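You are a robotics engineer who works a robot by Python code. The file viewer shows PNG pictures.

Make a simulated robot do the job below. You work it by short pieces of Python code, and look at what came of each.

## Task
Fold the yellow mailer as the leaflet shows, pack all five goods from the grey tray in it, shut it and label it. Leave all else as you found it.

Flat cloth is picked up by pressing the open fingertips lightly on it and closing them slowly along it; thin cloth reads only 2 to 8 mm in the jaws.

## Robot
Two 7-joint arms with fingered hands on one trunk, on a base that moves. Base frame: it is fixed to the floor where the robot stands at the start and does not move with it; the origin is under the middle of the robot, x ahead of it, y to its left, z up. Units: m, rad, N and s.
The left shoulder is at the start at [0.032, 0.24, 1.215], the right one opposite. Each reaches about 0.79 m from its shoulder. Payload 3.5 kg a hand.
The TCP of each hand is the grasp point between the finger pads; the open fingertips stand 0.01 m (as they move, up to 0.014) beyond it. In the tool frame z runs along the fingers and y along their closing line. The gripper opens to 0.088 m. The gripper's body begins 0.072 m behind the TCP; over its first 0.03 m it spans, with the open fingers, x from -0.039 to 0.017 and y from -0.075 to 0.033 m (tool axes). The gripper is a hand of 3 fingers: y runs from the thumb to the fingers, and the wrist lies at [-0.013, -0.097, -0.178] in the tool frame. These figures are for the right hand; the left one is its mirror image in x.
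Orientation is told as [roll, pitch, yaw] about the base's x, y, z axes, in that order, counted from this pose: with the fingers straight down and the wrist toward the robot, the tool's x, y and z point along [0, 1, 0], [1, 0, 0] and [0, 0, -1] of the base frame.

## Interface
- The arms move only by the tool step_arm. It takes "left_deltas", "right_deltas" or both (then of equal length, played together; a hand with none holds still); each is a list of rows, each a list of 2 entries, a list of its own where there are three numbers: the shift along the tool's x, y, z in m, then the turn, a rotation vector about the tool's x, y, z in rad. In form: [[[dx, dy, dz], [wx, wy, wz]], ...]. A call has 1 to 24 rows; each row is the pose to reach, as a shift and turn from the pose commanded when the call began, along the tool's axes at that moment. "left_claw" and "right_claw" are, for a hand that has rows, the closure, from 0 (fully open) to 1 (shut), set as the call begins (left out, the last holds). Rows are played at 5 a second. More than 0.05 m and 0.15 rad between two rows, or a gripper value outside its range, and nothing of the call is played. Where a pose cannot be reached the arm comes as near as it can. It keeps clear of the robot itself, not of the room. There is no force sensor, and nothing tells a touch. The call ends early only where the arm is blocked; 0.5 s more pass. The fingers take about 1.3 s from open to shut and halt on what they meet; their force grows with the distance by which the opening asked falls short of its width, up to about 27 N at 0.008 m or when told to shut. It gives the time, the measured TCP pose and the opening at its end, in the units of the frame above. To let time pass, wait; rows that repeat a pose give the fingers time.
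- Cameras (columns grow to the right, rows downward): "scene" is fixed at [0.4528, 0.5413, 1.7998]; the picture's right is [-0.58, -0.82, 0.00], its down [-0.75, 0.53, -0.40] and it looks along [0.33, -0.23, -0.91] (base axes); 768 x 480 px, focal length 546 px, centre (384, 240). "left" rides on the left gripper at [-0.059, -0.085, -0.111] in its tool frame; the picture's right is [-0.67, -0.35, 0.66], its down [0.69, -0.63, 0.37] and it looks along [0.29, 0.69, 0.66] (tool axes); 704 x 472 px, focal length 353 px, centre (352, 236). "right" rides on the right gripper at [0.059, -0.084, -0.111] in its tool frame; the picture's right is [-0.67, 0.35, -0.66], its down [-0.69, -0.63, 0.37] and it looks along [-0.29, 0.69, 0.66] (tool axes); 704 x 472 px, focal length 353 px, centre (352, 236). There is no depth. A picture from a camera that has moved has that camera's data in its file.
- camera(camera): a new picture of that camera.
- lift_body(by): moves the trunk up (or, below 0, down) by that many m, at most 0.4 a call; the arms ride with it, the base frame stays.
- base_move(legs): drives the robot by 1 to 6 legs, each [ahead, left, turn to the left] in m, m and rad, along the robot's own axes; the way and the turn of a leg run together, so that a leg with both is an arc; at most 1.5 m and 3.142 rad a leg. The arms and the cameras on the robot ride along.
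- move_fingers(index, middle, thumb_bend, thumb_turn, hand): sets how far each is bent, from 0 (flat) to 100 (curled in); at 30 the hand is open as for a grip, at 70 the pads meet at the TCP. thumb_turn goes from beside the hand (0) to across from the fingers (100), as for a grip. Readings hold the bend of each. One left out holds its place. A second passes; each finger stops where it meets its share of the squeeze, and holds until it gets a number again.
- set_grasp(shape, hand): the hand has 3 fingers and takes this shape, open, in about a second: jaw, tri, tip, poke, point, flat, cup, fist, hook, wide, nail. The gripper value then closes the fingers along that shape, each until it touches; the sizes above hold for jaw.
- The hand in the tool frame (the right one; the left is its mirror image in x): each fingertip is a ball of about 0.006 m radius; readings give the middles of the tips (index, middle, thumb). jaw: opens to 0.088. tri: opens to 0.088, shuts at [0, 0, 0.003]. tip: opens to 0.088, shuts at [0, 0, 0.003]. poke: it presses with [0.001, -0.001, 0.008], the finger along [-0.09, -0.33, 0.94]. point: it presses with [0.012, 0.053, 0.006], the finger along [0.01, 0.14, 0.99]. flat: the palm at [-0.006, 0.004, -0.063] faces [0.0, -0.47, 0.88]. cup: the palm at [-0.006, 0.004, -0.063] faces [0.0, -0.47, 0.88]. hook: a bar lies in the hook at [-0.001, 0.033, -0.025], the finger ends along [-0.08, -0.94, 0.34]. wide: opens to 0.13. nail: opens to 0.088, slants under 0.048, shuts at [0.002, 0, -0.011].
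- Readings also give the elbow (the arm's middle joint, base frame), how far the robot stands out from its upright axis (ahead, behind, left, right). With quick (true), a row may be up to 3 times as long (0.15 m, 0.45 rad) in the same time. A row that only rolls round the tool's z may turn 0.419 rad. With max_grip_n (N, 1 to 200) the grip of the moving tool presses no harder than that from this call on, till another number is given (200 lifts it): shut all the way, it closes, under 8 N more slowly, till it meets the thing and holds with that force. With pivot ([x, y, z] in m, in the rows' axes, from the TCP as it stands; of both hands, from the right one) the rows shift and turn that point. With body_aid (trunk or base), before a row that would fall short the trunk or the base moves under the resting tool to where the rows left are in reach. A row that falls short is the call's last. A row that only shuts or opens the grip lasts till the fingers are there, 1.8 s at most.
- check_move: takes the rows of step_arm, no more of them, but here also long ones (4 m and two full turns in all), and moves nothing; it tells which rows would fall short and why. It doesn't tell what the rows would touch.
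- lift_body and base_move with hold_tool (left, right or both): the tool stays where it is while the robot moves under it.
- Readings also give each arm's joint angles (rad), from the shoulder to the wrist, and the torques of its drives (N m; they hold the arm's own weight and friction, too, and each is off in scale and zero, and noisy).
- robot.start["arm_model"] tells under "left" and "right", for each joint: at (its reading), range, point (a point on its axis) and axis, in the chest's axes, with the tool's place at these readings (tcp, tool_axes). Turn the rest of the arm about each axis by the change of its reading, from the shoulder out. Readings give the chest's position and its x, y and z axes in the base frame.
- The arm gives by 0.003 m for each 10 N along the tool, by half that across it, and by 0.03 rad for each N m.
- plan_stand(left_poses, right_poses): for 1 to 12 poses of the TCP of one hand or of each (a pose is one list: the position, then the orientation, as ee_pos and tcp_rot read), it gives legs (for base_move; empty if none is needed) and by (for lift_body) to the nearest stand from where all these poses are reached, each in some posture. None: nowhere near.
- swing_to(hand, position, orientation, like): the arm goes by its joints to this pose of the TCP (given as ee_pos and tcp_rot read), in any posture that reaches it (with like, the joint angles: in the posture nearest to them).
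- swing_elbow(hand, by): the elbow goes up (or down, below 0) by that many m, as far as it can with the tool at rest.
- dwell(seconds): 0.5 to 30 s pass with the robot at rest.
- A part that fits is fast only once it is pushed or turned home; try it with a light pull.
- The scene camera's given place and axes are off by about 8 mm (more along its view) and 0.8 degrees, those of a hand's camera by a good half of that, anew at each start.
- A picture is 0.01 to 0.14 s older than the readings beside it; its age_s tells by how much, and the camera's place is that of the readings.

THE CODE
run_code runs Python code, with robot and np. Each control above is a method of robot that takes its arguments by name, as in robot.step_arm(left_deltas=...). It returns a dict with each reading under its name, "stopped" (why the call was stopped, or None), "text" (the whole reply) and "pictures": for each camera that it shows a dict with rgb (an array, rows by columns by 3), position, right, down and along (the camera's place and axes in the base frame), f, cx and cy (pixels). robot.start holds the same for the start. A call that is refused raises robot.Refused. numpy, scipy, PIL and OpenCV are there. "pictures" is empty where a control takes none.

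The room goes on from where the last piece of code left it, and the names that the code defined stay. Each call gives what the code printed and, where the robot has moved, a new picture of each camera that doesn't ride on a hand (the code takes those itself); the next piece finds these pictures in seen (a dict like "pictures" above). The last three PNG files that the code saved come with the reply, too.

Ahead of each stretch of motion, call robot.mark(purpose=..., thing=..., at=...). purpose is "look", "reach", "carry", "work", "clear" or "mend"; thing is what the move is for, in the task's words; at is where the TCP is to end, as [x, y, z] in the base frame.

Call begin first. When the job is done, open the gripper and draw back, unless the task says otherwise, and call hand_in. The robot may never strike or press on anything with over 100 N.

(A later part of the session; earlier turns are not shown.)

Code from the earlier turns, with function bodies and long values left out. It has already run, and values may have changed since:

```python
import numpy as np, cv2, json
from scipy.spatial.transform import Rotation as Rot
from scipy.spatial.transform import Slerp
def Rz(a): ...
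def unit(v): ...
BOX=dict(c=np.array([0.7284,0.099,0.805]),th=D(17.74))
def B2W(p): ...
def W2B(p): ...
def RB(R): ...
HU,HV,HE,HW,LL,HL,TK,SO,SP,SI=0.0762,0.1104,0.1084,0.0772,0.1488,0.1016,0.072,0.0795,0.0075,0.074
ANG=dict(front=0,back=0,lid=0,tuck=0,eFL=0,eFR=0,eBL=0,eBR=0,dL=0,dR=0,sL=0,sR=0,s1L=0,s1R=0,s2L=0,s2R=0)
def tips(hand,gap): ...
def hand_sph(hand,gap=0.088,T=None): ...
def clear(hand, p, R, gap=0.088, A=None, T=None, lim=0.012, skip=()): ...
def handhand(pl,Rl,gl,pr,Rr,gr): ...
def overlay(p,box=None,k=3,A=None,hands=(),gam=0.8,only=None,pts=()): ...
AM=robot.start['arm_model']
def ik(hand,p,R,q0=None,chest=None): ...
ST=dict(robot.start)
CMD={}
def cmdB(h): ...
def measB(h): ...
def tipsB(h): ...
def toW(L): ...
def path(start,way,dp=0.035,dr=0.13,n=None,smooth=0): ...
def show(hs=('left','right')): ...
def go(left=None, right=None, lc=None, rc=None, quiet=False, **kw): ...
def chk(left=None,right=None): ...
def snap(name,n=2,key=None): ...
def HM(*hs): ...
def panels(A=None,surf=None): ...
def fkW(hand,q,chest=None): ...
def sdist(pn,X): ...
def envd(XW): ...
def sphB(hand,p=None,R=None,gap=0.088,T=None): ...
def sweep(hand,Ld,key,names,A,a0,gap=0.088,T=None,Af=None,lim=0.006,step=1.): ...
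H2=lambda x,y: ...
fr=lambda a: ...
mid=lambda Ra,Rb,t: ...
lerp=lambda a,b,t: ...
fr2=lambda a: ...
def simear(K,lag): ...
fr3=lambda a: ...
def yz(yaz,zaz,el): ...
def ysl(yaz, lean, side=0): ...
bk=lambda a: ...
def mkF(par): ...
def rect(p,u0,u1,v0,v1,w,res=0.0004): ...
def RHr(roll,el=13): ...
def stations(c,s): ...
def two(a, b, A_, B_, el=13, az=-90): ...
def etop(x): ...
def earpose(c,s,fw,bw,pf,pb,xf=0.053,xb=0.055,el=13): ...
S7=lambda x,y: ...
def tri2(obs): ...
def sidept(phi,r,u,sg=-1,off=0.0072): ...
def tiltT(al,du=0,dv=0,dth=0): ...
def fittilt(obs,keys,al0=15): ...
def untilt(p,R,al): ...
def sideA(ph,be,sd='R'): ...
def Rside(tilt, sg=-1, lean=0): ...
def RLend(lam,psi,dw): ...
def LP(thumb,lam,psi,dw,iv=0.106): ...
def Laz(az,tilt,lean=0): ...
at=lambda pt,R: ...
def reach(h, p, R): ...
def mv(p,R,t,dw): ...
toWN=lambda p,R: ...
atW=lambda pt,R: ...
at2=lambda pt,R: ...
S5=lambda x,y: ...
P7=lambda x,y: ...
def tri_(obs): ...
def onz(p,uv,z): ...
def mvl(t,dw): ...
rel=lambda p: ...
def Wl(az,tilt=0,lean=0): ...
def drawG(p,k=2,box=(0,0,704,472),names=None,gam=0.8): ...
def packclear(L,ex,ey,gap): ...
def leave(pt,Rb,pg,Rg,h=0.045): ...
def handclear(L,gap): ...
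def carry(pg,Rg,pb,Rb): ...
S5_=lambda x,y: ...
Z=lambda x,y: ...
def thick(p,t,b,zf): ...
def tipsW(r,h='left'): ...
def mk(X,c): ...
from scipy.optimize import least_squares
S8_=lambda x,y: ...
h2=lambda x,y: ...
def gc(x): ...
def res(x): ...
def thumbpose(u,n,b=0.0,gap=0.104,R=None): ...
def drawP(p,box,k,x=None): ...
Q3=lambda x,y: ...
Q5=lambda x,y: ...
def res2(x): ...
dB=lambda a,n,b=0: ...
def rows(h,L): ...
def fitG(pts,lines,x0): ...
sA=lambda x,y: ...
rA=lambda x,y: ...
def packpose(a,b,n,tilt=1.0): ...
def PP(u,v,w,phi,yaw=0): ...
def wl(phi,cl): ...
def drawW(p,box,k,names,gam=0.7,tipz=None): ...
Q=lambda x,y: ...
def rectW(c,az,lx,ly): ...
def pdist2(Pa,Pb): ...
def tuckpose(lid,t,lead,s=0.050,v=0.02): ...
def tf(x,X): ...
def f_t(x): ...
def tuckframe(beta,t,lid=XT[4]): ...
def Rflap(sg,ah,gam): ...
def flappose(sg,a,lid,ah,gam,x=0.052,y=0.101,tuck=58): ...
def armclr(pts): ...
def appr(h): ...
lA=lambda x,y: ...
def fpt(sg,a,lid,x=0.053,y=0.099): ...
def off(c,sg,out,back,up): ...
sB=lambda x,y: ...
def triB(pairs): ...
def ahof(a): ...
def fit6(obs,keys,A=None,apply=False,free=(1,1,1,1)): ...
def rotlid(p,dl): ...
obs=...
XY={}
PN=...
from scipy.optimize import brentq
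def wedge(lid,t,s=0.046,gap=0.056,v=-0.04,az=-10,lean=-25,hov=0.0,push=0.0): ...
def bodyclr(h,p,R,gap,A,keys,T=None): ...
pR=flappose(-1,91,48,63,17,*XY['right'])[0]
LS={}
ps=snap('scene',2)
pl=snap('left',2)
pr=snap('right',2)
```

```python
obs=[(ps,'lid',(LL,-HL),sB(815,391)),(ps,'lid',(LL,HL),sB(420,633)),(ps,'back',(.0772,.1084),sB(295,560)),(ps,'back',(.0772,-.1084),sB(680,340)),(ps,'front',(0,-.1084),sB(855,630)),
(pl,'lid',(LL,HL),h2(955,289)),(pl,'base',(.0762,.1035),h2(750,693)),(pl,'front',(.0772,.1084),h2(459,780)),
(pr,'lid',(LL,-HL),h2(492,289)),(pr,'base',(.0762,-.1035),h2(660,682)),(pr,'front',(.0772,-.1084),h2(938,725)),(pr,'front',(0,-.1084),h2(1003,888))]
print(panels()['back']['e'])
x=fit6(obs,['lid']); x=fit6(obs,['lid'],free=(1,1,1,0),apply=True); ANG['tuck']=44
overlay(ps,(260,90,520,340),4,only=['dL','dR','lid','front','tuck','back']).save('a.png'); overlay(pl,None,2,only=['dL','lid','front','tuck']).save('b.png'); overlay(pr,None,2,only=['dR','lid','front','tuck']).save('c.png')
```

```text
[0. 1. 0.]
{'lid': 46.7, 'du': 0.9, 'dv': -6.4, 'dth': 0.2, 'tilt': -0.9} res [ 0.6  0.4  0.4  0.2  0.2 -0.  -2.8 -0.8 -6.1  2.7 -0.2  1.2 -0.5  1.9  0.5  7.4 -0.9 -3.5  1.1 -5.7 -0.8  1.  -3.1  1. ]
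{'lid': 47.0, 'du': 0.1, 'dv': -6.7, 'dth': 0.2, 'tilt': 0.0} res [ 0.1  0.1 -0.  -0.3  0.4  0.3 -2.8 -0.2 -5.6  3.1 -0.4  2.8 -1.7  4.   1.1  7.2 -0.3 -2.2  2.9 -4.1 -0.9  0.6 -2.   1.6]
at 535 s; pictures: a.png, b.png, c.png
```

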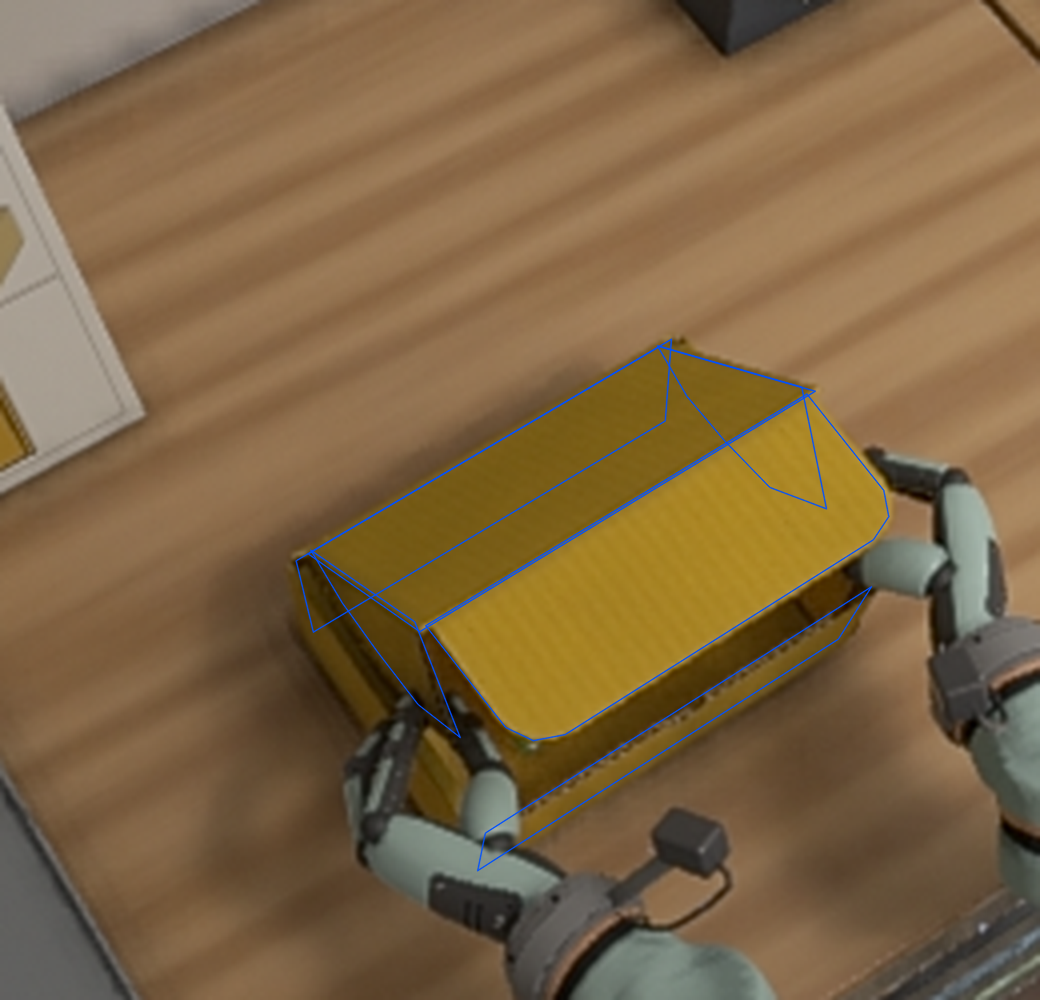

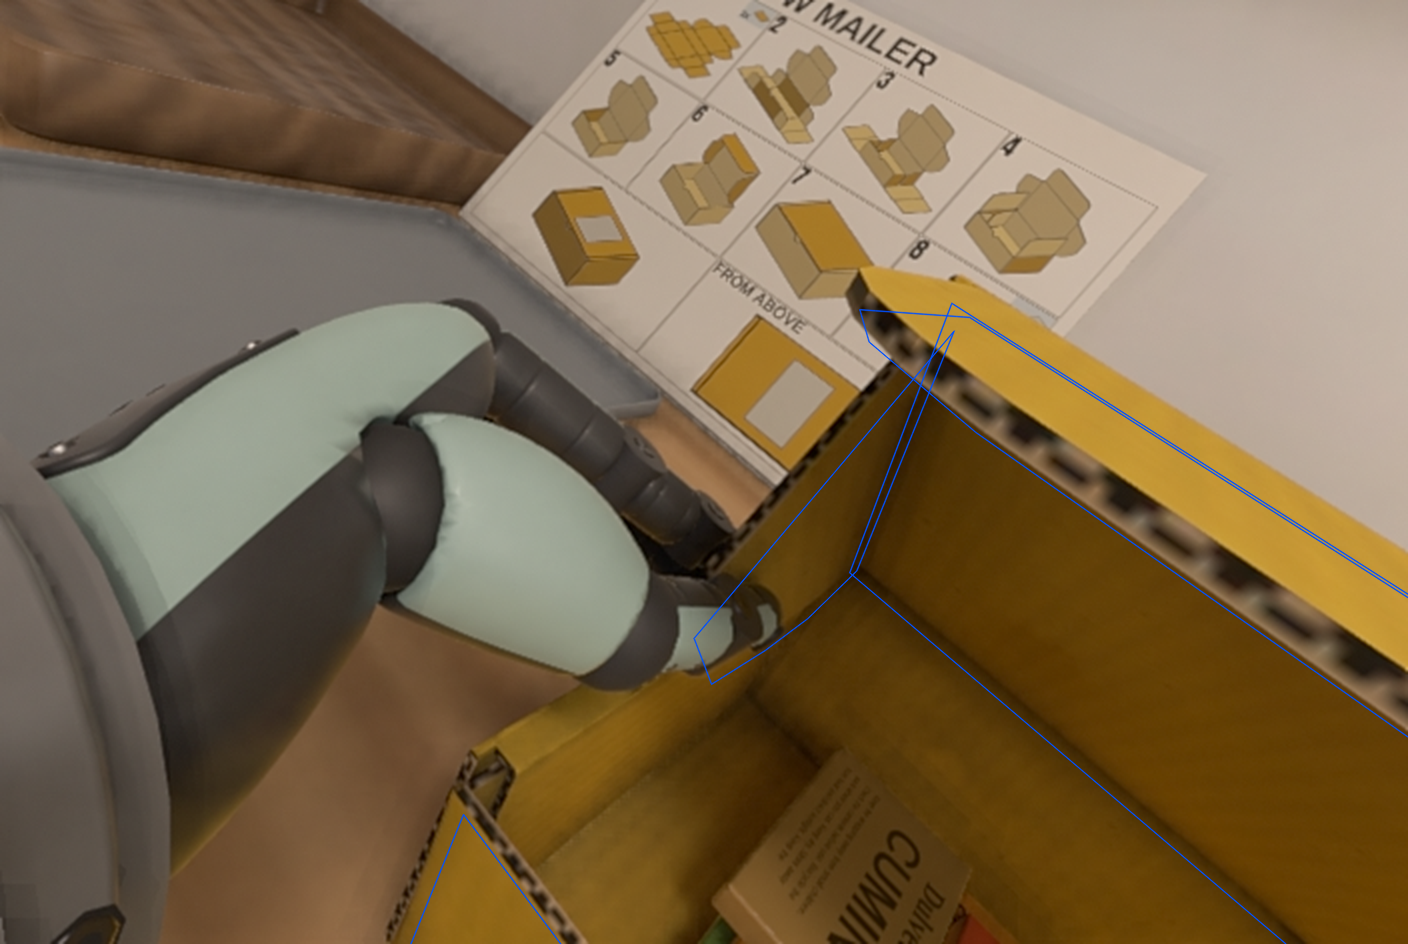

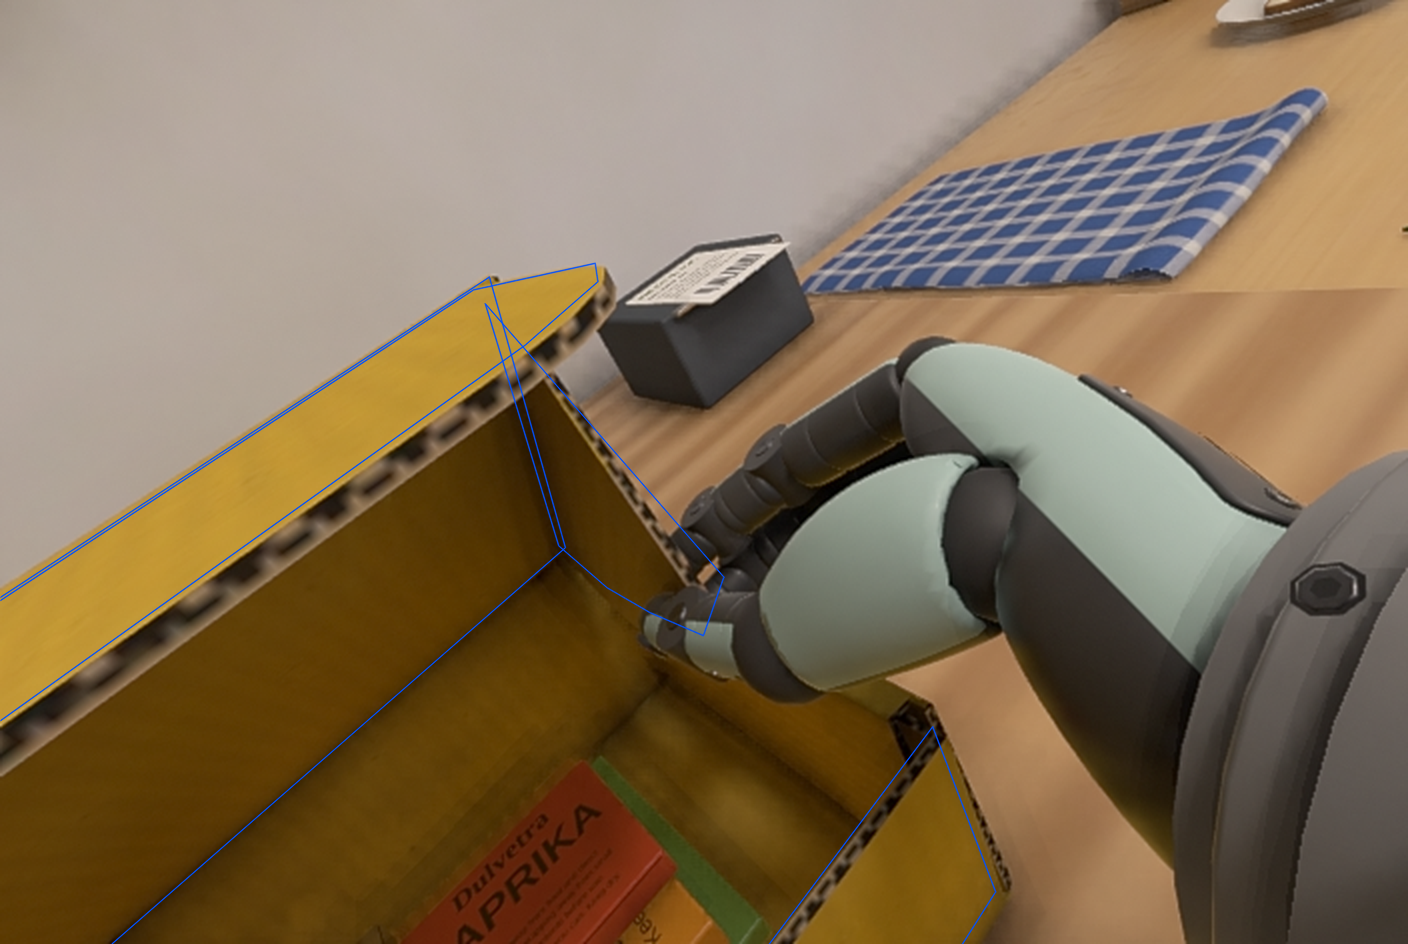

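```python
WK=dict(az=-15,lean=-22,v=-0.035)
(pw,Rw),A,a,ti=wedge(47,44,**WK); print(pw,a,ti)
p0,R0=cmdB('left'); print(p0)
def slerpR(Ra,Rb,t): return Slerp([0,1],Rot.from_matrix(np.array([Ra,Rb])))(t).as_matrix()
print(np.degrees(Rot.from_matrix(R0.T@Rw).magnitude()))
way=[(p0+[-0.028,0.017,0.008],slerpR(R0,Rw,0.04)),(np.array([-0.088,0.148,0.14]),slerpR(R0,Rw,0.16)),(np.array([-0.085,0.148,0.195]),slerpR(R0,Rw,0.38)),(np.array([-0.06,0.08,0.228]),slerpR(R0,Rw,0.68)),(pw+[0,0.03,0.035],slerpR(R0,Rw,0.95)),(pw+[0,0,0.010],Rw)]
L=path((p0,R0),way,dp=0.03,dr=0.125,smooth=1); q=ST['left_joint angles']
for p,R in L:
    q,e,pts=ik('left',B2W(p),RB(R),q0=q)
    print(p,clear('left',p,R,0.056,lim=0.016),handhand(p,R,0.056,*measB('right'),0.002),np.round(q,2),round(e,4))
print(chk(toW(L)))
```

```text
[-0.0356 -0.043   0.1858] 0.021275925652500666 -12.598878014816053
[-0.0309  0.1074  0.1072]
93.95450825964558
[-0.0535  0.1219  0.1157] {'dL': ('thuT', 16)} ('cam', 'cam', 98) [ 0.41  0.41 -0.68  2.3  -0.09 -1.73  2.81] 0.0
[-0.0724  0.1356  0.1282] {} ('cam', 'cam', 122) [ 0.39  0.5  -0.63  2.43  0.07 -1.75  2.71] 0.0
[-0.084   0.1451  0.144 ] {} ('cam', 'cam', 143) [ 0.07 -0.38 -0.17  2.49  0.09 -1.35  1.39] 0.0022
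[-0.0868  0.148   0.1616] {} ('cam', 'cam', 157) [ 0.22 -0.38 -0.06  2.49  0.27 -1.58  1.35] 0.0158
[-0.0856  0.1473  0.1794] {} ('thuT', 'cam', 159) [ 0.42 -0.18  0.    2.49  0.57 -1.94  1.58] 0.0183
[-0.0829  0.1418  0.1942] {} ('thuT', 'cam', 155) [ 0.55  0.01  0.    2.49  0.88 -2.21  1.84] 0.0113
[-0.0779  0.1287  0.2044] {} ('thuT', 'cam', 146) [ 0.63 -0.03  0.03  2.48  1.02 -2.4   1.87] 0.0
[-0.0718  0.1121  0.2124] {} ('thuT', 'cam', 134) [ 0.74 -0.07  0.06  2.41  1.18 -2.59  1.92] 0.0
[-0.0657  0.0955  0.2203] {} ('thuT', 'cam', 124) [ 0.84 -0.1   0.09  2.32  1.37 -2.79  2.02] 0.0
[-0.0595  0.0765  0.2255] {} ('thuT', 'cam', 113) [ 0.92  0.02  0.01  2.22  1.58 -2.84  2.17] 0.0
[-0.053   0.0534  0.2259] {} ('thuT', 'cam', 100) [ 0.99  0.05 -0.04  2.11  1.66 -2.84  2.17] 0.0
[-0.0464  0.0283  0.224 ] {} ('thuT', 'cam', 88) [ 1.06  0.03 -0.06  1.98  1.68 -2.84  2.12] 0.0
[-0.0404  0.0034  0.2206] {} ('thuT', 'cam', 79) [ 1.12 -0.02 -0.07  1.84  1.68 -2.84  2.04] 0.0
[-0.0366 -0.0204  0.2116] {} ('thuT', 'cam', 72) [ 1.17 -0.08 -0.07  1.72  1.61 -2.8   1.92] 0.0
[-0.0356 -0.043   0.1958] {'lid': ('midT', 9), 'tuck': ('thuT', 12)} ('thu', 'cam', 67) [ 1.18 -0.12 -0.09  1.63  1.47 -2.67  1.77] 0.0
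left hand would fall short: row 4, 5, 6, 7, 8, 9, 10, 11 (row 4: joint 4 at its end (1 is at the shoulder); short by 0.017 m and 0.105 rad; another posture of the arm reaches the last pose; with body_aid the robot looks for a place from which the rows are in reach)
left fingertips at the last pose, as now bent (base frame): [[0.739, 0.217, 0.995], [0.742, 0.228, 0.994], [0.727, 0.223, 0.999]]
at 535 s; pictures: scene
```

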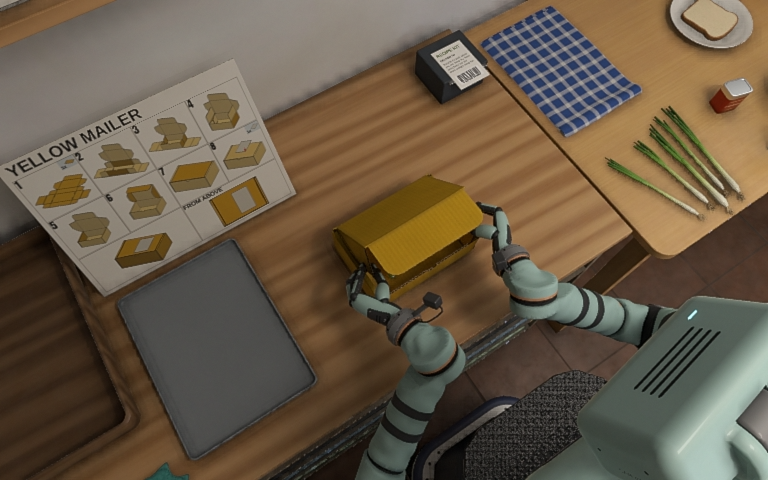

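```python
def optpath(hand,init,gaps,A=None,margin=0.012,other=None,q0=None,jm=0.12,skip=(),nfev=25,mg=None):
    # init: list of box-frame poses incl. start and end
    lo,hi=np.array(AM[hand]['range']).T; q=np.array(ST[hand+'_joint angles'] if q0 is None else q0); Q=[q]
    for p,R in init[1:]:
        q=ik(hand,B2W(p),RB(R),q0=q)[0]; Q.append(q)
    Q=np.array(Q); N=len(Q); PNs=[v for k,v in panels(A).items() if k not in skip and not k.startswith('e')]; Rb=Rz(-BOX['th'])
    gaps=np.broadcast_to(gaps,N); SP=[hand_sph(hand,g) for g in gaps]; mgs=np.broadcast_to(margin,N)
    def one(i,q):
        p,R,pts=fkW(hand,q); p=W2B(p); R=Rb@R; n,P,r=SP[i]; X=p+P@R.T
        d=np.min([sdist(pn,X) for pn in PNs],0)-r; de=envd(B2W(X))-r
        res=[np.maximum(0,mgs[i]-d)*60,np.maximum(0,0.012-de)*60,np.maximum(0,lo+jm-q)*3,np.maximum(0,q-hi+jm)*3]
        if other is not None: res.append(np.maximum(0,0.02-(np.linalg.norm(X[:,None]-other[0][None],axis=2)-other[1]).min(1)+r)*60)
        res=[np.linalg.norm(res[0]),np.linalg.norm(res[1]),*(res[2]+res[3])]+([np.linalg.norm(res[4])] if other is not None else [])
        return p,R,np.array(res)
    cache={}
    def f(x):
        q=np.vstack([Q[0],x.reshape(-1,7)]); o=[]
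        for i in range(N):
            k=(i,q[i].tobytes())
            if k not in cache: cache[k]=one(i,q[i])
            o.append(cache[k])
        P=np.array([init[0][0]]+[a[0] for a in o[1:]]); Rs=Rot.from_matrix(np.array([init[0][1]]+[a[1] for a in o[1:]])); W=(Rs[1:]*Rs[:-1].inv()).as_rotvec()
        f.out=list(zip(P,Rs.as_matrix()))
        return np.concatenate([a[2] for a in o[1:]]+[np.diff(P,axis=0).ravel()*4,W.ravel()*1.2,np.diff(P,2,axis=0).ravel()*12,np.diff(W,axis=0).ravel()*2,np.diff(q,axis=0).ravel()*0.35,(P[-1]-init[-1][0])*200,(Rs[-1]*Rot.from_matrix(init[-1][1]).inv()).as_rotvec()*40])
    s=least_squares(f,Q[1:].ravel(),max_nfev=nfev); f(s.x); L=f.out[1:-1]+[init[-1]]
    return L,s.x.reshape(-1,7)
import time; t0=time.time()
init=[(p0,R0)]+path((p0,R0),[(p0+[-0.03,0.02,0.008],slerpR(R0,Rw,0.04)),(np.array([-0.065,0.155,0.14]),slerpR(R0,Rw,0.1)),(np.array([-0.045,0.15,0.195]),slerpR(R0,Rw,0.25)),(np.array([-0.04,0.08,0.22]),slerpR(R0,Rw,0.55)),(pw+[0,0.03,0.03],slerpR(R0,Rw,0.9)),(pw+[0,0,0.011],Rw)],n=15,smooth=1)
L,Q=optpath('left',init,0.056,margin=[.008,.010]+[.014]*12+[.012,.008],other=sphB('right'))
print(time.time()-t0); pp=(p0,R0)
for (p,R),q in zip(L,Q):
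    print(p,clear('left',p,R,0.056,lim=0.015),round(np.linalg.norm(p-pp[0]),3),round(Rot.from_matrix(R@pp[1].T).magnitude(),3),np.round(q,2)); pp=(p,R)
print(chk(toW(L)))
```

```text
12.019524812698364
[-0.0352  0.1152  0.1258] {'dL': ('thuT', 10)} 0.021 0.108 [ 0.49  0.42 -0.65  2.27  0.02 -1.74  2.76]
[-0.038   0.1232  0.1434] {'dL': ('thuT', 15)} 0.02 0.108 [ 0.52  0.49 -0.58  2.34  0.21 -1.77  2.66]
[-0.0381  0.1309  0.159 ] {} 0.017 0.108 [ 0.56  0.55 -0.5   2.38  0.41 -1.79  2.57]
[-0.0371  0.1366  0.1731] {'tuck': ('thu', 15)} 0.015 0.108 [ 0.6   0.61 -0.43  2.4   0.6  -1.81  2.49]
[-0.0361  0.1385  0.1858] {'tuck': ('thuT', 15)} 0.013 0.107 [ 0.65  0.65 -0.37  2.39  0.79 -1.83  2.41]
[-0.0351  0.134   0.1966] {} 0.012 0.106 [ 0.72  0.68 -0.33  2.37  0.95 -1.87  2.34]
[-0.0342  0.1241  0.2046] {} 0.013 0.107 [ 0.79  0.68 -0.32  2.33  1.09 -1.91  2.29]
[-0.0336  0.1093  0.2089] {} 0.015 0.108 [ 0.86  0.67 -0.33  2.28  1.2  -1.94  2.23]
[-0.0331  0.0914  0.2105] {} 0.018 0.109 [ 0.93  0.65 -0.35  2.22  1.29 -1.97  2.18]
[-0.0329  0.0712  0.2103] {} 0.02 0.11 [ 1.    0.61 -0.39  2.15  1.37 -2.    2.12]
[-0.0329  0.0497  0.2088] {} 0.022 0.111 [ 1.07  0.57 -0.42  2.07  1.44 -2.03  2.06]
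[-0.0332  0.0272  0.2065] {} 0.023 0.112 [ 1.13  0.52 -0.46  1.98  1.5  -2.05  2.  ]
[-0.0338  0.0041  0.2036] {} 0.023 0.112 [ 1.2   0.47 -0.49  1.88  1.55 -2.07  1.94]
[-0.0345 -0.0194  0.2003] {'lid': ('midT', 14)} 0.024 0.112 [ 1.26  0.41 -0.53  1.77  1.6  -2.08  1.86]
[-0.0356 -0.043   0.1968] {'lid': ('midT', 10), 'tuck': ('idxT', 13)} 0.024 0.112 [ 1.32  0.35 -0.55  1.64  1.65 -2.09  1.78]
every row is in reach
left fingertips at the last pose, as now bent (base frame): [[0.739, 0.217, 0.997], [0.742, 0.228, 0.995], [0.727, 0.223, 1.0]]
at 535 s; pictures: scene
```

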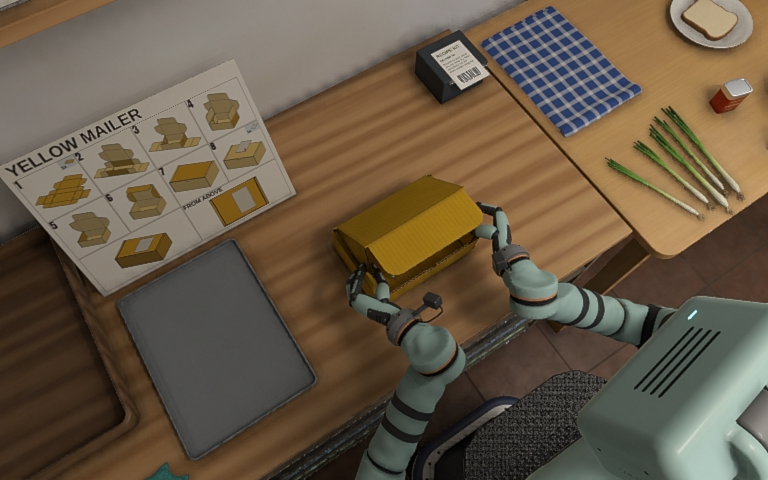

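```python
robot.mark(purpose='reach',thing='lid and tuck flap of the yellow mailer',at=B2W(pw).tolist())
go([CMD['left']],lc=1-0.056/0.13,max_grip_n=200)
print(ST['left_fingertips'],ST['right_fingertips']); show(['right'])
ps=snap('scene',2); pl=snap('left',2); pr=snap('right',2)
overlay(ps,(260,90,520,340),4,only=['dL','dR','lid','front','tuck']).save('a.png'); overlay(pl,None,2,only=['dL','lid','front','tuck']).save('b.png'); overlay(pr,None,2,only=['dR','lid','front','tuck']).save('c.png')
```

```text
t 536.6 ["left joints allow a turn about the tool's z of: [5.76, -0.698]"]
left B [-0.0311  0.108   0.1069] err mm [-0.2  0.6 -0.3] deg [ 0.1  0.1 -0.1] gap 0.0561 bend [44.0, 45.0, 44.0, 99.0] q [ 0.46  0.35 -0.7   2.18 -0.16 -1.71  2.87]
[[-0.0048, 0.0344, 0.0031], [0.0098, 0.0343, 0.0032], [0.0, -0.0348, 0.0037]] [[0.0049, 0.0053, 0.0026], [-0.0093, 0.0048, 0.0041], [0.0034, -0.0062, 0.0014]]
right B [-0.0352 -0.095   0.1079] err mm [-1.8 -1.1  2.8] deg [-0.2  0.   0. ] gap 0.0007 bend [70.0, 70.0, 72.0, 100.0] q [ 0.38  0.3  -0.62  2.2  -0.22 -1.6   2.74]
at 537 s; pictures: scene, a.png, b.png, c.png
```

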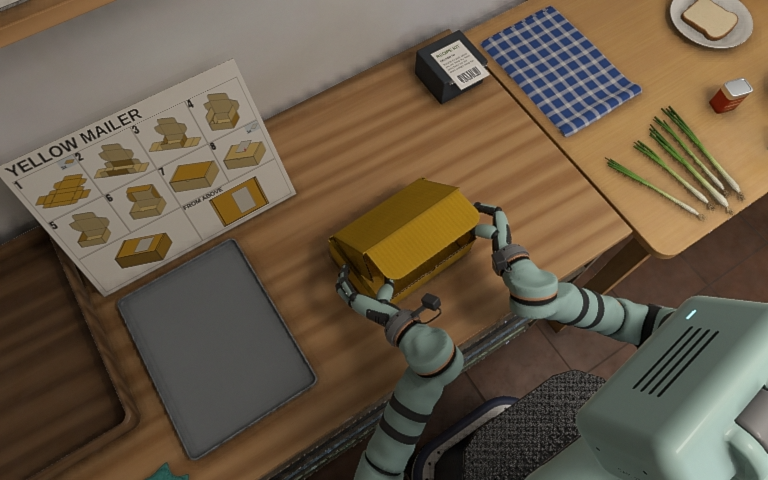

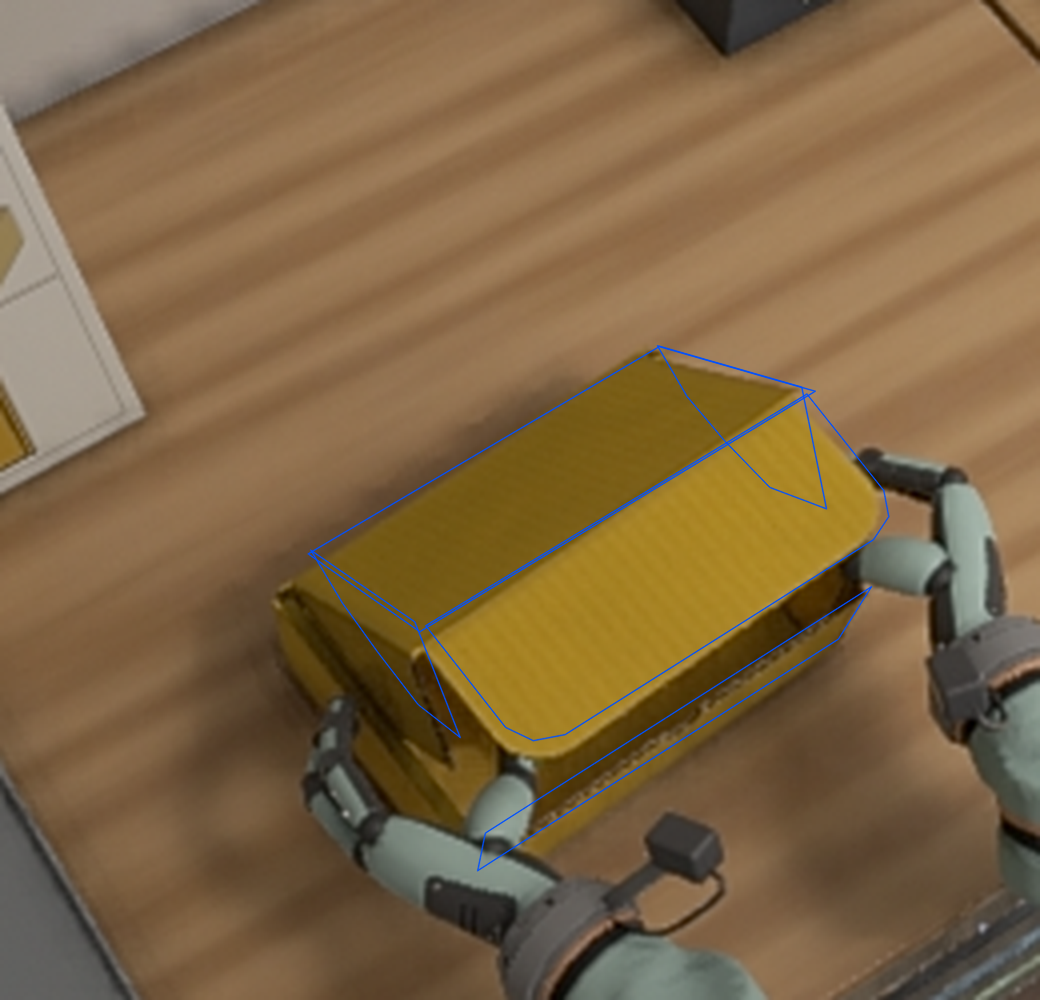

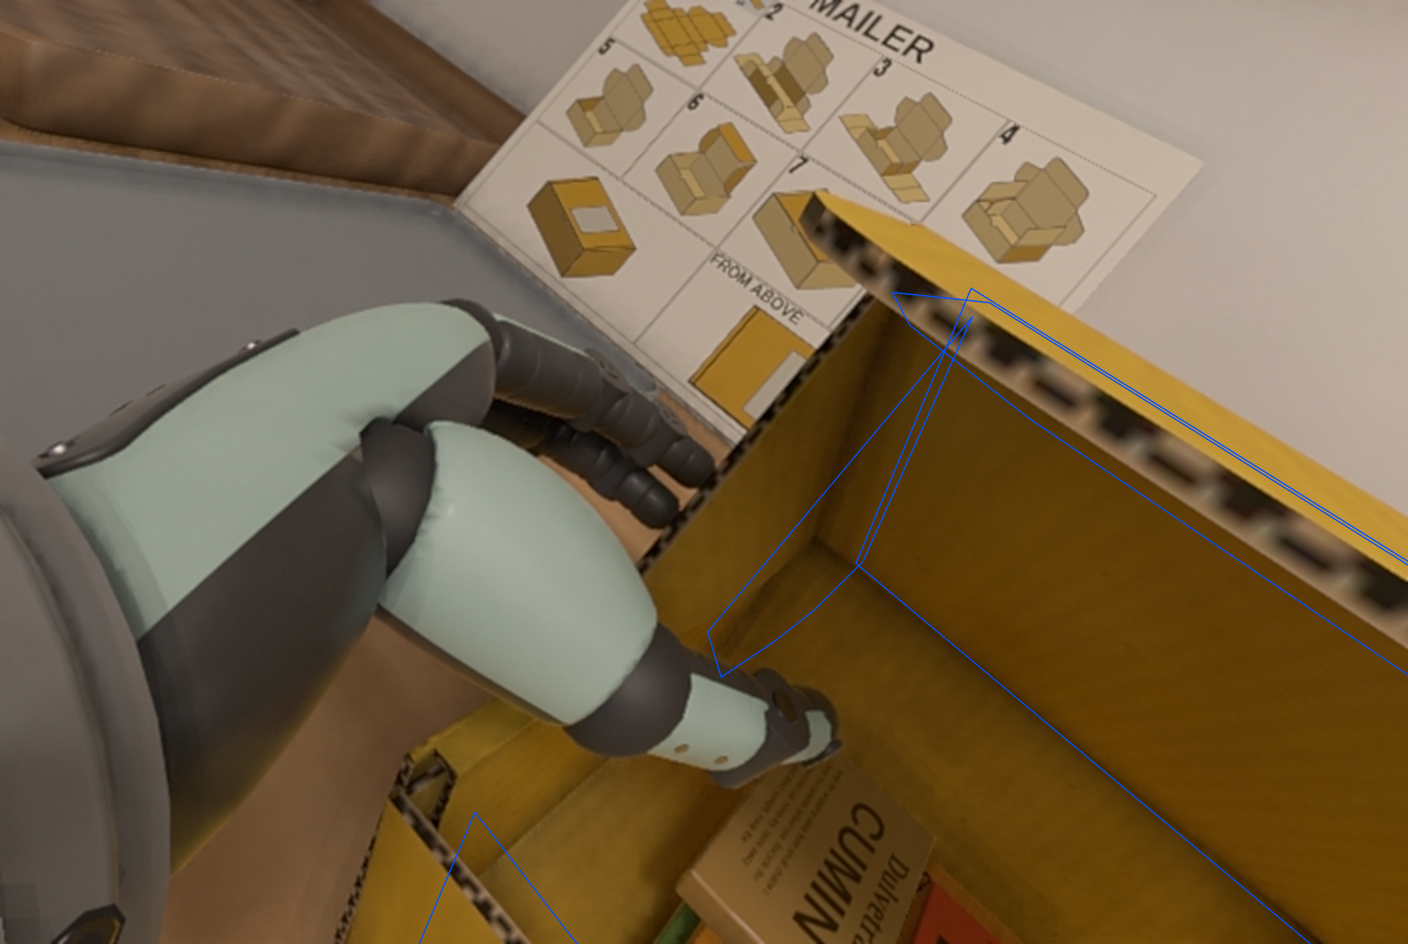

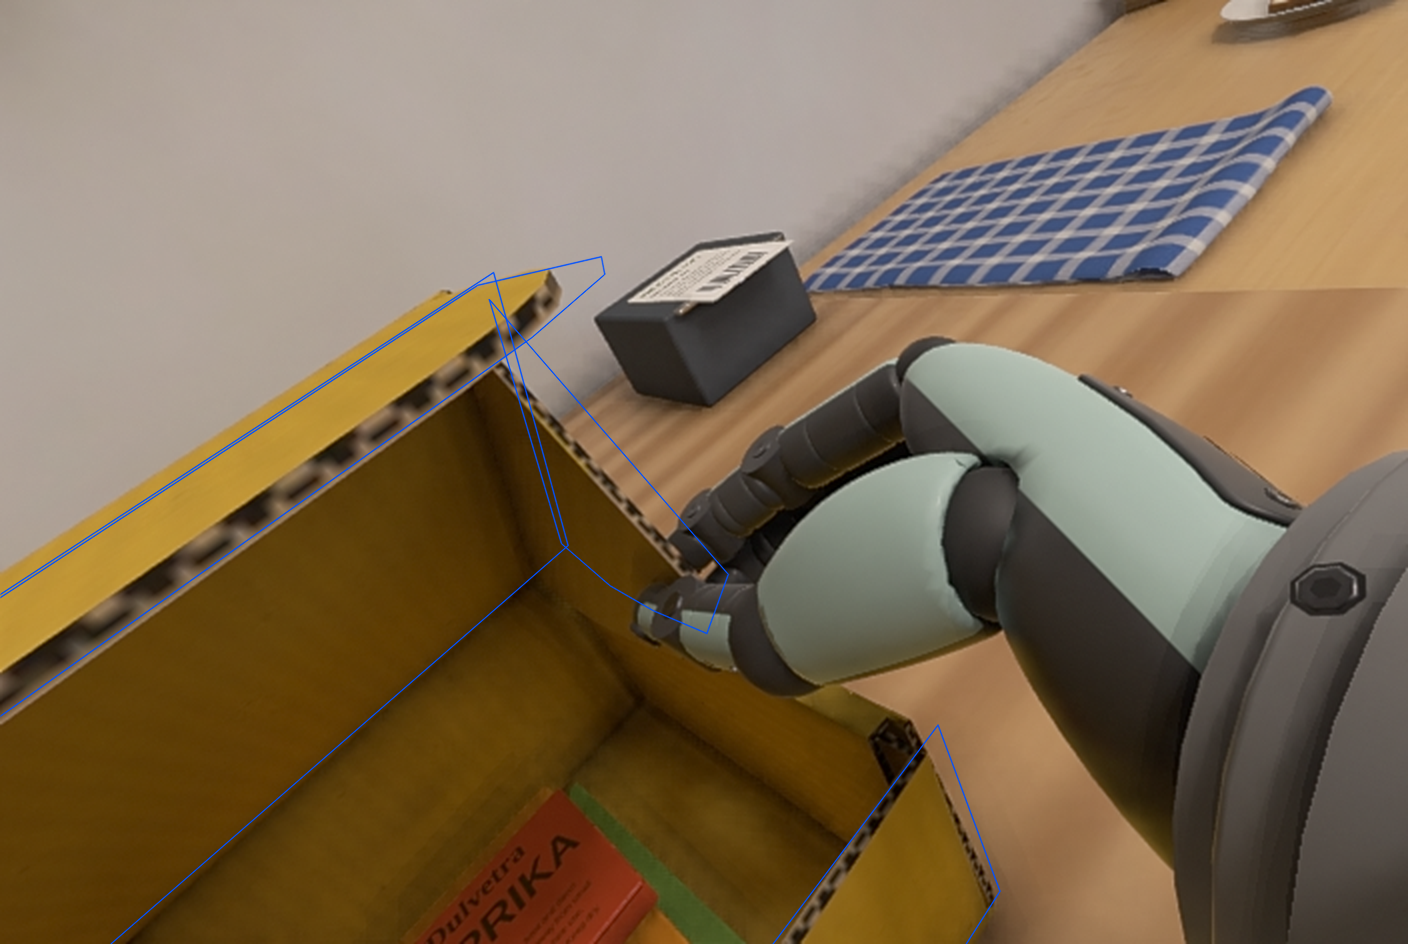

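```python
obs=[(ps,'lid',(LL,-HL),sB(801,395)),(ps,'lid',(LL,HL),sB(411,656)),(ps,'back',(.0772,.1084),sB(277,600)),(ps,'back',(.0772,-.1084),sB(655,351)),
(pl,'lid',(LL,HL),h2(912,238)),(pl,'front',(.0772,.1084),h2(399,787)),
(pr,'lid',(LL,-HL),h2(443,304)),(pr,'base',(.0762,-.1035),h2(640,700)),(pr,'front',(.0772,-.1084),h2(916,742)),(pr,'front',(0,-.1084),h2(992,905))]
x=fit6(obs,['lid']); x=fit6(obs,['lid'],free=(1,1,1,0),apply=True); ANG.update(dL=88,dR=88)
(pw,Rw),A,a,ti=wedge(ANG['lid'],44,**WK); p0,R0=cmdB('left'); print(p0,pw,ti)
init=[(p0,R0)]+[(p+[-0.008,0.004,0],R) for p,R in L[:-1]]+[(pw+[0,0,0.011],Rw)]
L,Q=optpath('left',init,0.056,margin=[.010,.015]+[.018]*11+[.016,.013,.008],other=sphB('right'))
pp=(p0,R0)
for (p,R),q in zip(L,Q):
    print(p,clear('left',p,R,0.056,lim=0.019),round(np.linalg.norm(p-pp[0]),3),round(Rot.from_matrix(R@pp[1].T).magnitude(),3),np.round(q,2)); pp=(p,R)
print(chk(toW(L)))
overlay(ps,(260,90,520,340),4,only=['dL','dR','lid','front','tuck']).save('a.png'); overlay(pl,None,2,only=['dL','lid','front','tuck']).save('b.png'); overlay(pr,None,2,only=['dR','lid','front','tuck']).save('c.png')
```

```text
{'lid': 47.7, 'du': -8.3, 'dv': 11.0, 'dth': 2.9, 'tilt': 1.8} res [-1.8  0.9 -0.1  0.7  1.4 -1.5 -2.7  1.3  0.2  1.   0.5  3.  -0.4 -2.   3.3  0.2 -1.1 -0.4 -0.6  3.2]
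{'lid': 46.1, 'du': -4.8, 'dv': 10.9, 'dth': 3.3, 'tilt': 0.0} res [-2.1  0.3  0.3  0.8  1.2 -1.5 -3.6  0.5  0.3  1.6 -0.   7.1 -0.2 -1.9  0.7 -1.3 -0.5  1.1 -3.4  1.9]
[-0.0205  0.0979  0.1072] [-0.0338 -0.0429  0.1876] -13.505961173148277
[-0.0305  0.1045  0.1232] {'dL': ('thu', 19)} 0.02 0.099 [ 0.46  0.38 -0.65  2.28 -0.01 -1.76  2.75]
[-0.0367  0.1124  0.1379] {'dL': ('thuT', 18)} 0.018 0.1 [ 0.48  0.41 -0.58  2.36  0.17 -1.82  2.65]
[-0.0362  0.1232  0.1503] {'dL': ('thuT', 19), 'tuck': ('thu', 18)} 0.016 0.101 [ 0.51  0.45 -0.5   2.4   0.36 -1.87  2.55]
[-0.0315  0.1336  0.1622] {'tuck': ('thu', 18)} 0.017 0.102 [ 0.55  0.5  -0.4   2.41  0.57 -1.91  2.47]
[-0.0281  0.14    0.1758] {'tuck': ('thuT', 19)} 0.015 0.1 [ 0.6   0.54 -0.32  2.41  0.77 -1.97  2.41]
[-0.0282  0.1408  0.1897] {} 0.014 0.097 [ 0.67  0.57 -0.27  2.4   0.95 -2.03  2.37]
[-0.0302  0.1347  0.202 ] {} 0.014 0.097 [ 0.73  0.6  -0.25  2.38  1.1  -2.09  2.35]
[-0.0324  0.1224  0.2108] {} 0.015 0.102 [ 0.81  0.61 -0.26  2.35  1.22 -2.13  2.32]
[-0.0342  0.1046  0.2144] {} 0.018 0.106 [ 0.88  0.61 -0.29  2.3   1.32 -2.15  2.29]
[-0.0353  0.0834  0.215 ] {} 0.021 0.11 [ 0.95  0.59 -0.33  2.24  1.39 -2.17  2.25]
[-0.0357  0.06    0.2138] {} 0.023 0.113 [ 1.02  0.55 -0.37  2.16  1.46 -2.18  2.2 ]
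[-0.0354  0.0354  0.2116] {} 0.025 0.116 [ 1.09  0.51 -0.41  2.06  1.52 -2.19  2.14]
[-0.0347  0.0099  0.2084] {'lid': ('midT', 19), 'tuck': ('midT', 18)} 0.026 0.118 [ 1.16  0.46 -0.45  1.95  1.57 -2.19  2.06]
[-0.0339 -0.0164  0.2043] {'lid': ('midT', 15), 'tuck': ('midT', 16)} 0.027 0.122 [ 1.23  0.39 -0.48  1.82  1.62 -2.2   1.98]
[-0.0338 -0.0429  0.1986] {'lid': ('midT', 10), 'tuck': ('idxT', 13)} 0.027 0.125 [ 1.3   0.32 -0.51  1.67  1.66 -2.2   1.88]
every row is in reach
left fingertips at the last pose, as now bent (base frame): [[0.768, 0.218, 0.993], [0.769, 0.231, 0.987], [0.703, 0.238, 1.007]]
at 537 s; pictures: scene, a.png, b.png, c.png
```

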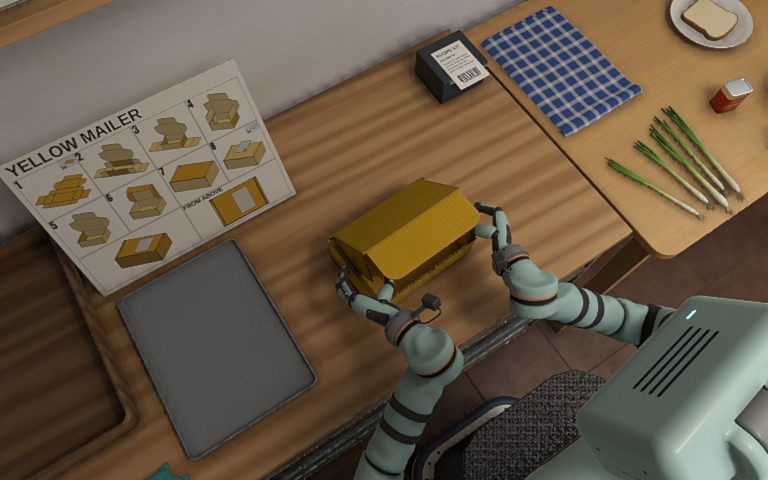

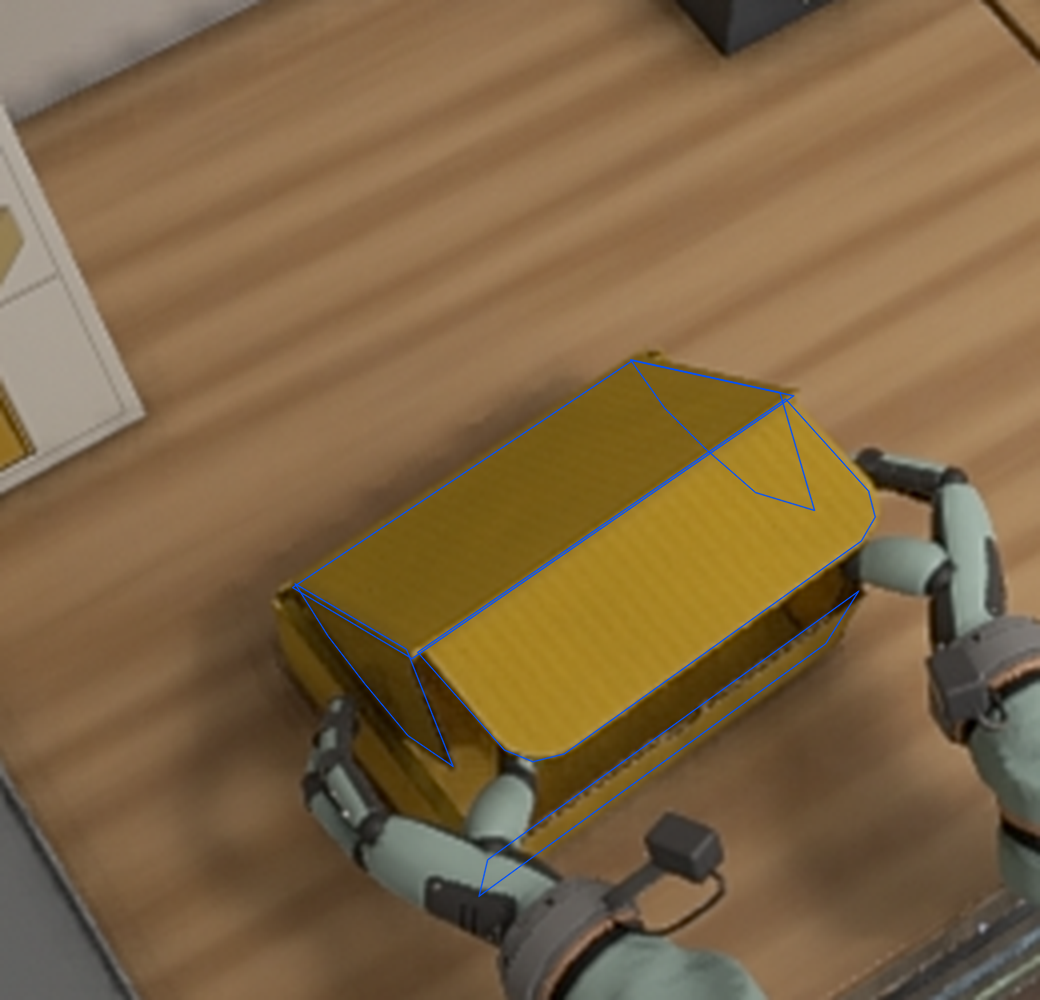

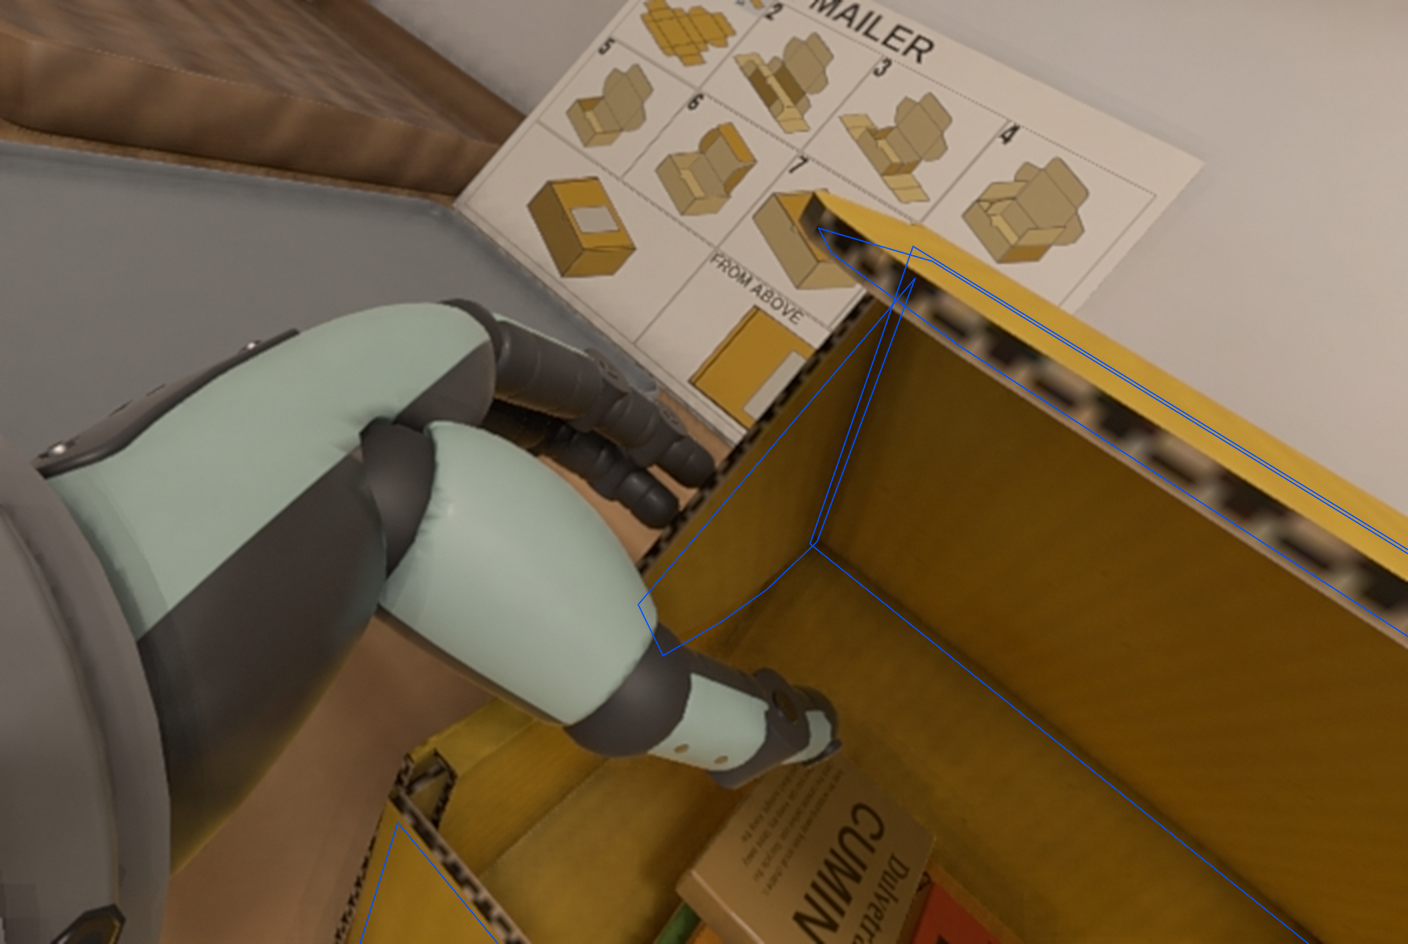

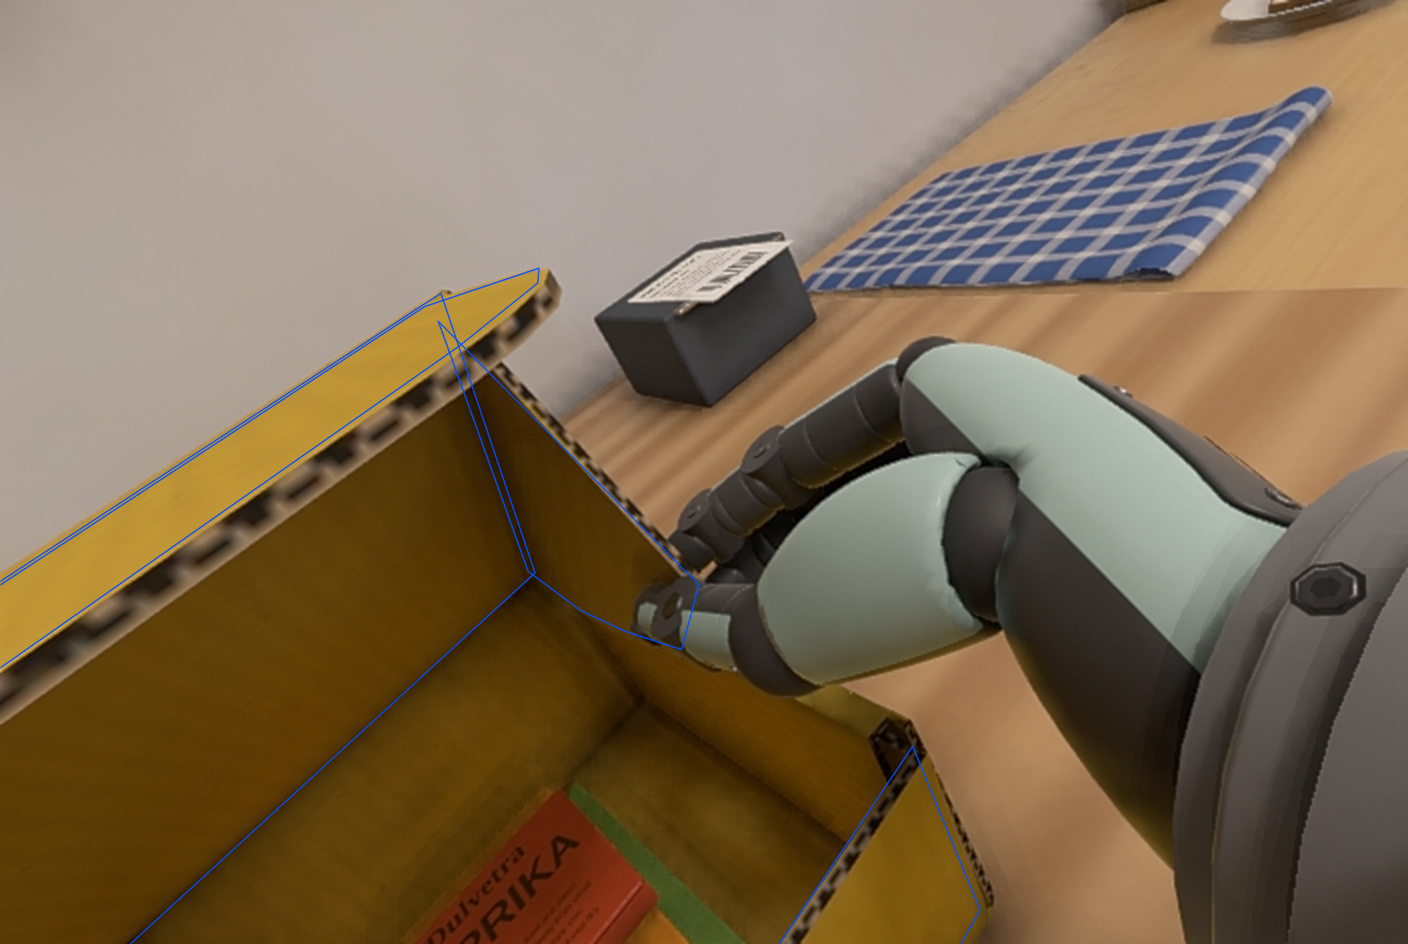

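```python
go(toW(L)); show(['right'])
ps=snap('scene',2); pl=snap('left',2); pr=snap('right',2)
overlay(ps,(260,90,520,340),4,only=['dL','dR','lid','front','tuck']).save('a.png'); overlay(pl,None,2,only=['dL','lid','front','tuck']).save('b.png'); overlay(pr,None,2,only=['dR','lid','front','tuck'],hands=HM('left')).save('c.png')
```

```text
t 540.2 ["left joints allow a turn about the tool's z of: [2.269, -1.396]"]
left B [-0.0316 -0.0438  0.1971] err mm [ 2.2 -0.8 -1.5] deg [ 0.2  0.3 -0. ] gap 0.0561 bend [45.0, 44.0, 44.0, 99.0] q [ 1.27  0.26 -0.44  1.66  1.65 -2.29  1.89]
right B [-0.0365 -0.104   0.1077] err mm [-1.9 -1.2  2.6] deg [-0.2  0.1 -0. ] gap 0.0015 bend [70.0, 70.0, 69.0, 100.0] q [ 0.38  0.3  -0.62  2.2  -0.22 -1.6   2.74]
at 540 s; pictures: scene, a.png, b.png, c.png
```

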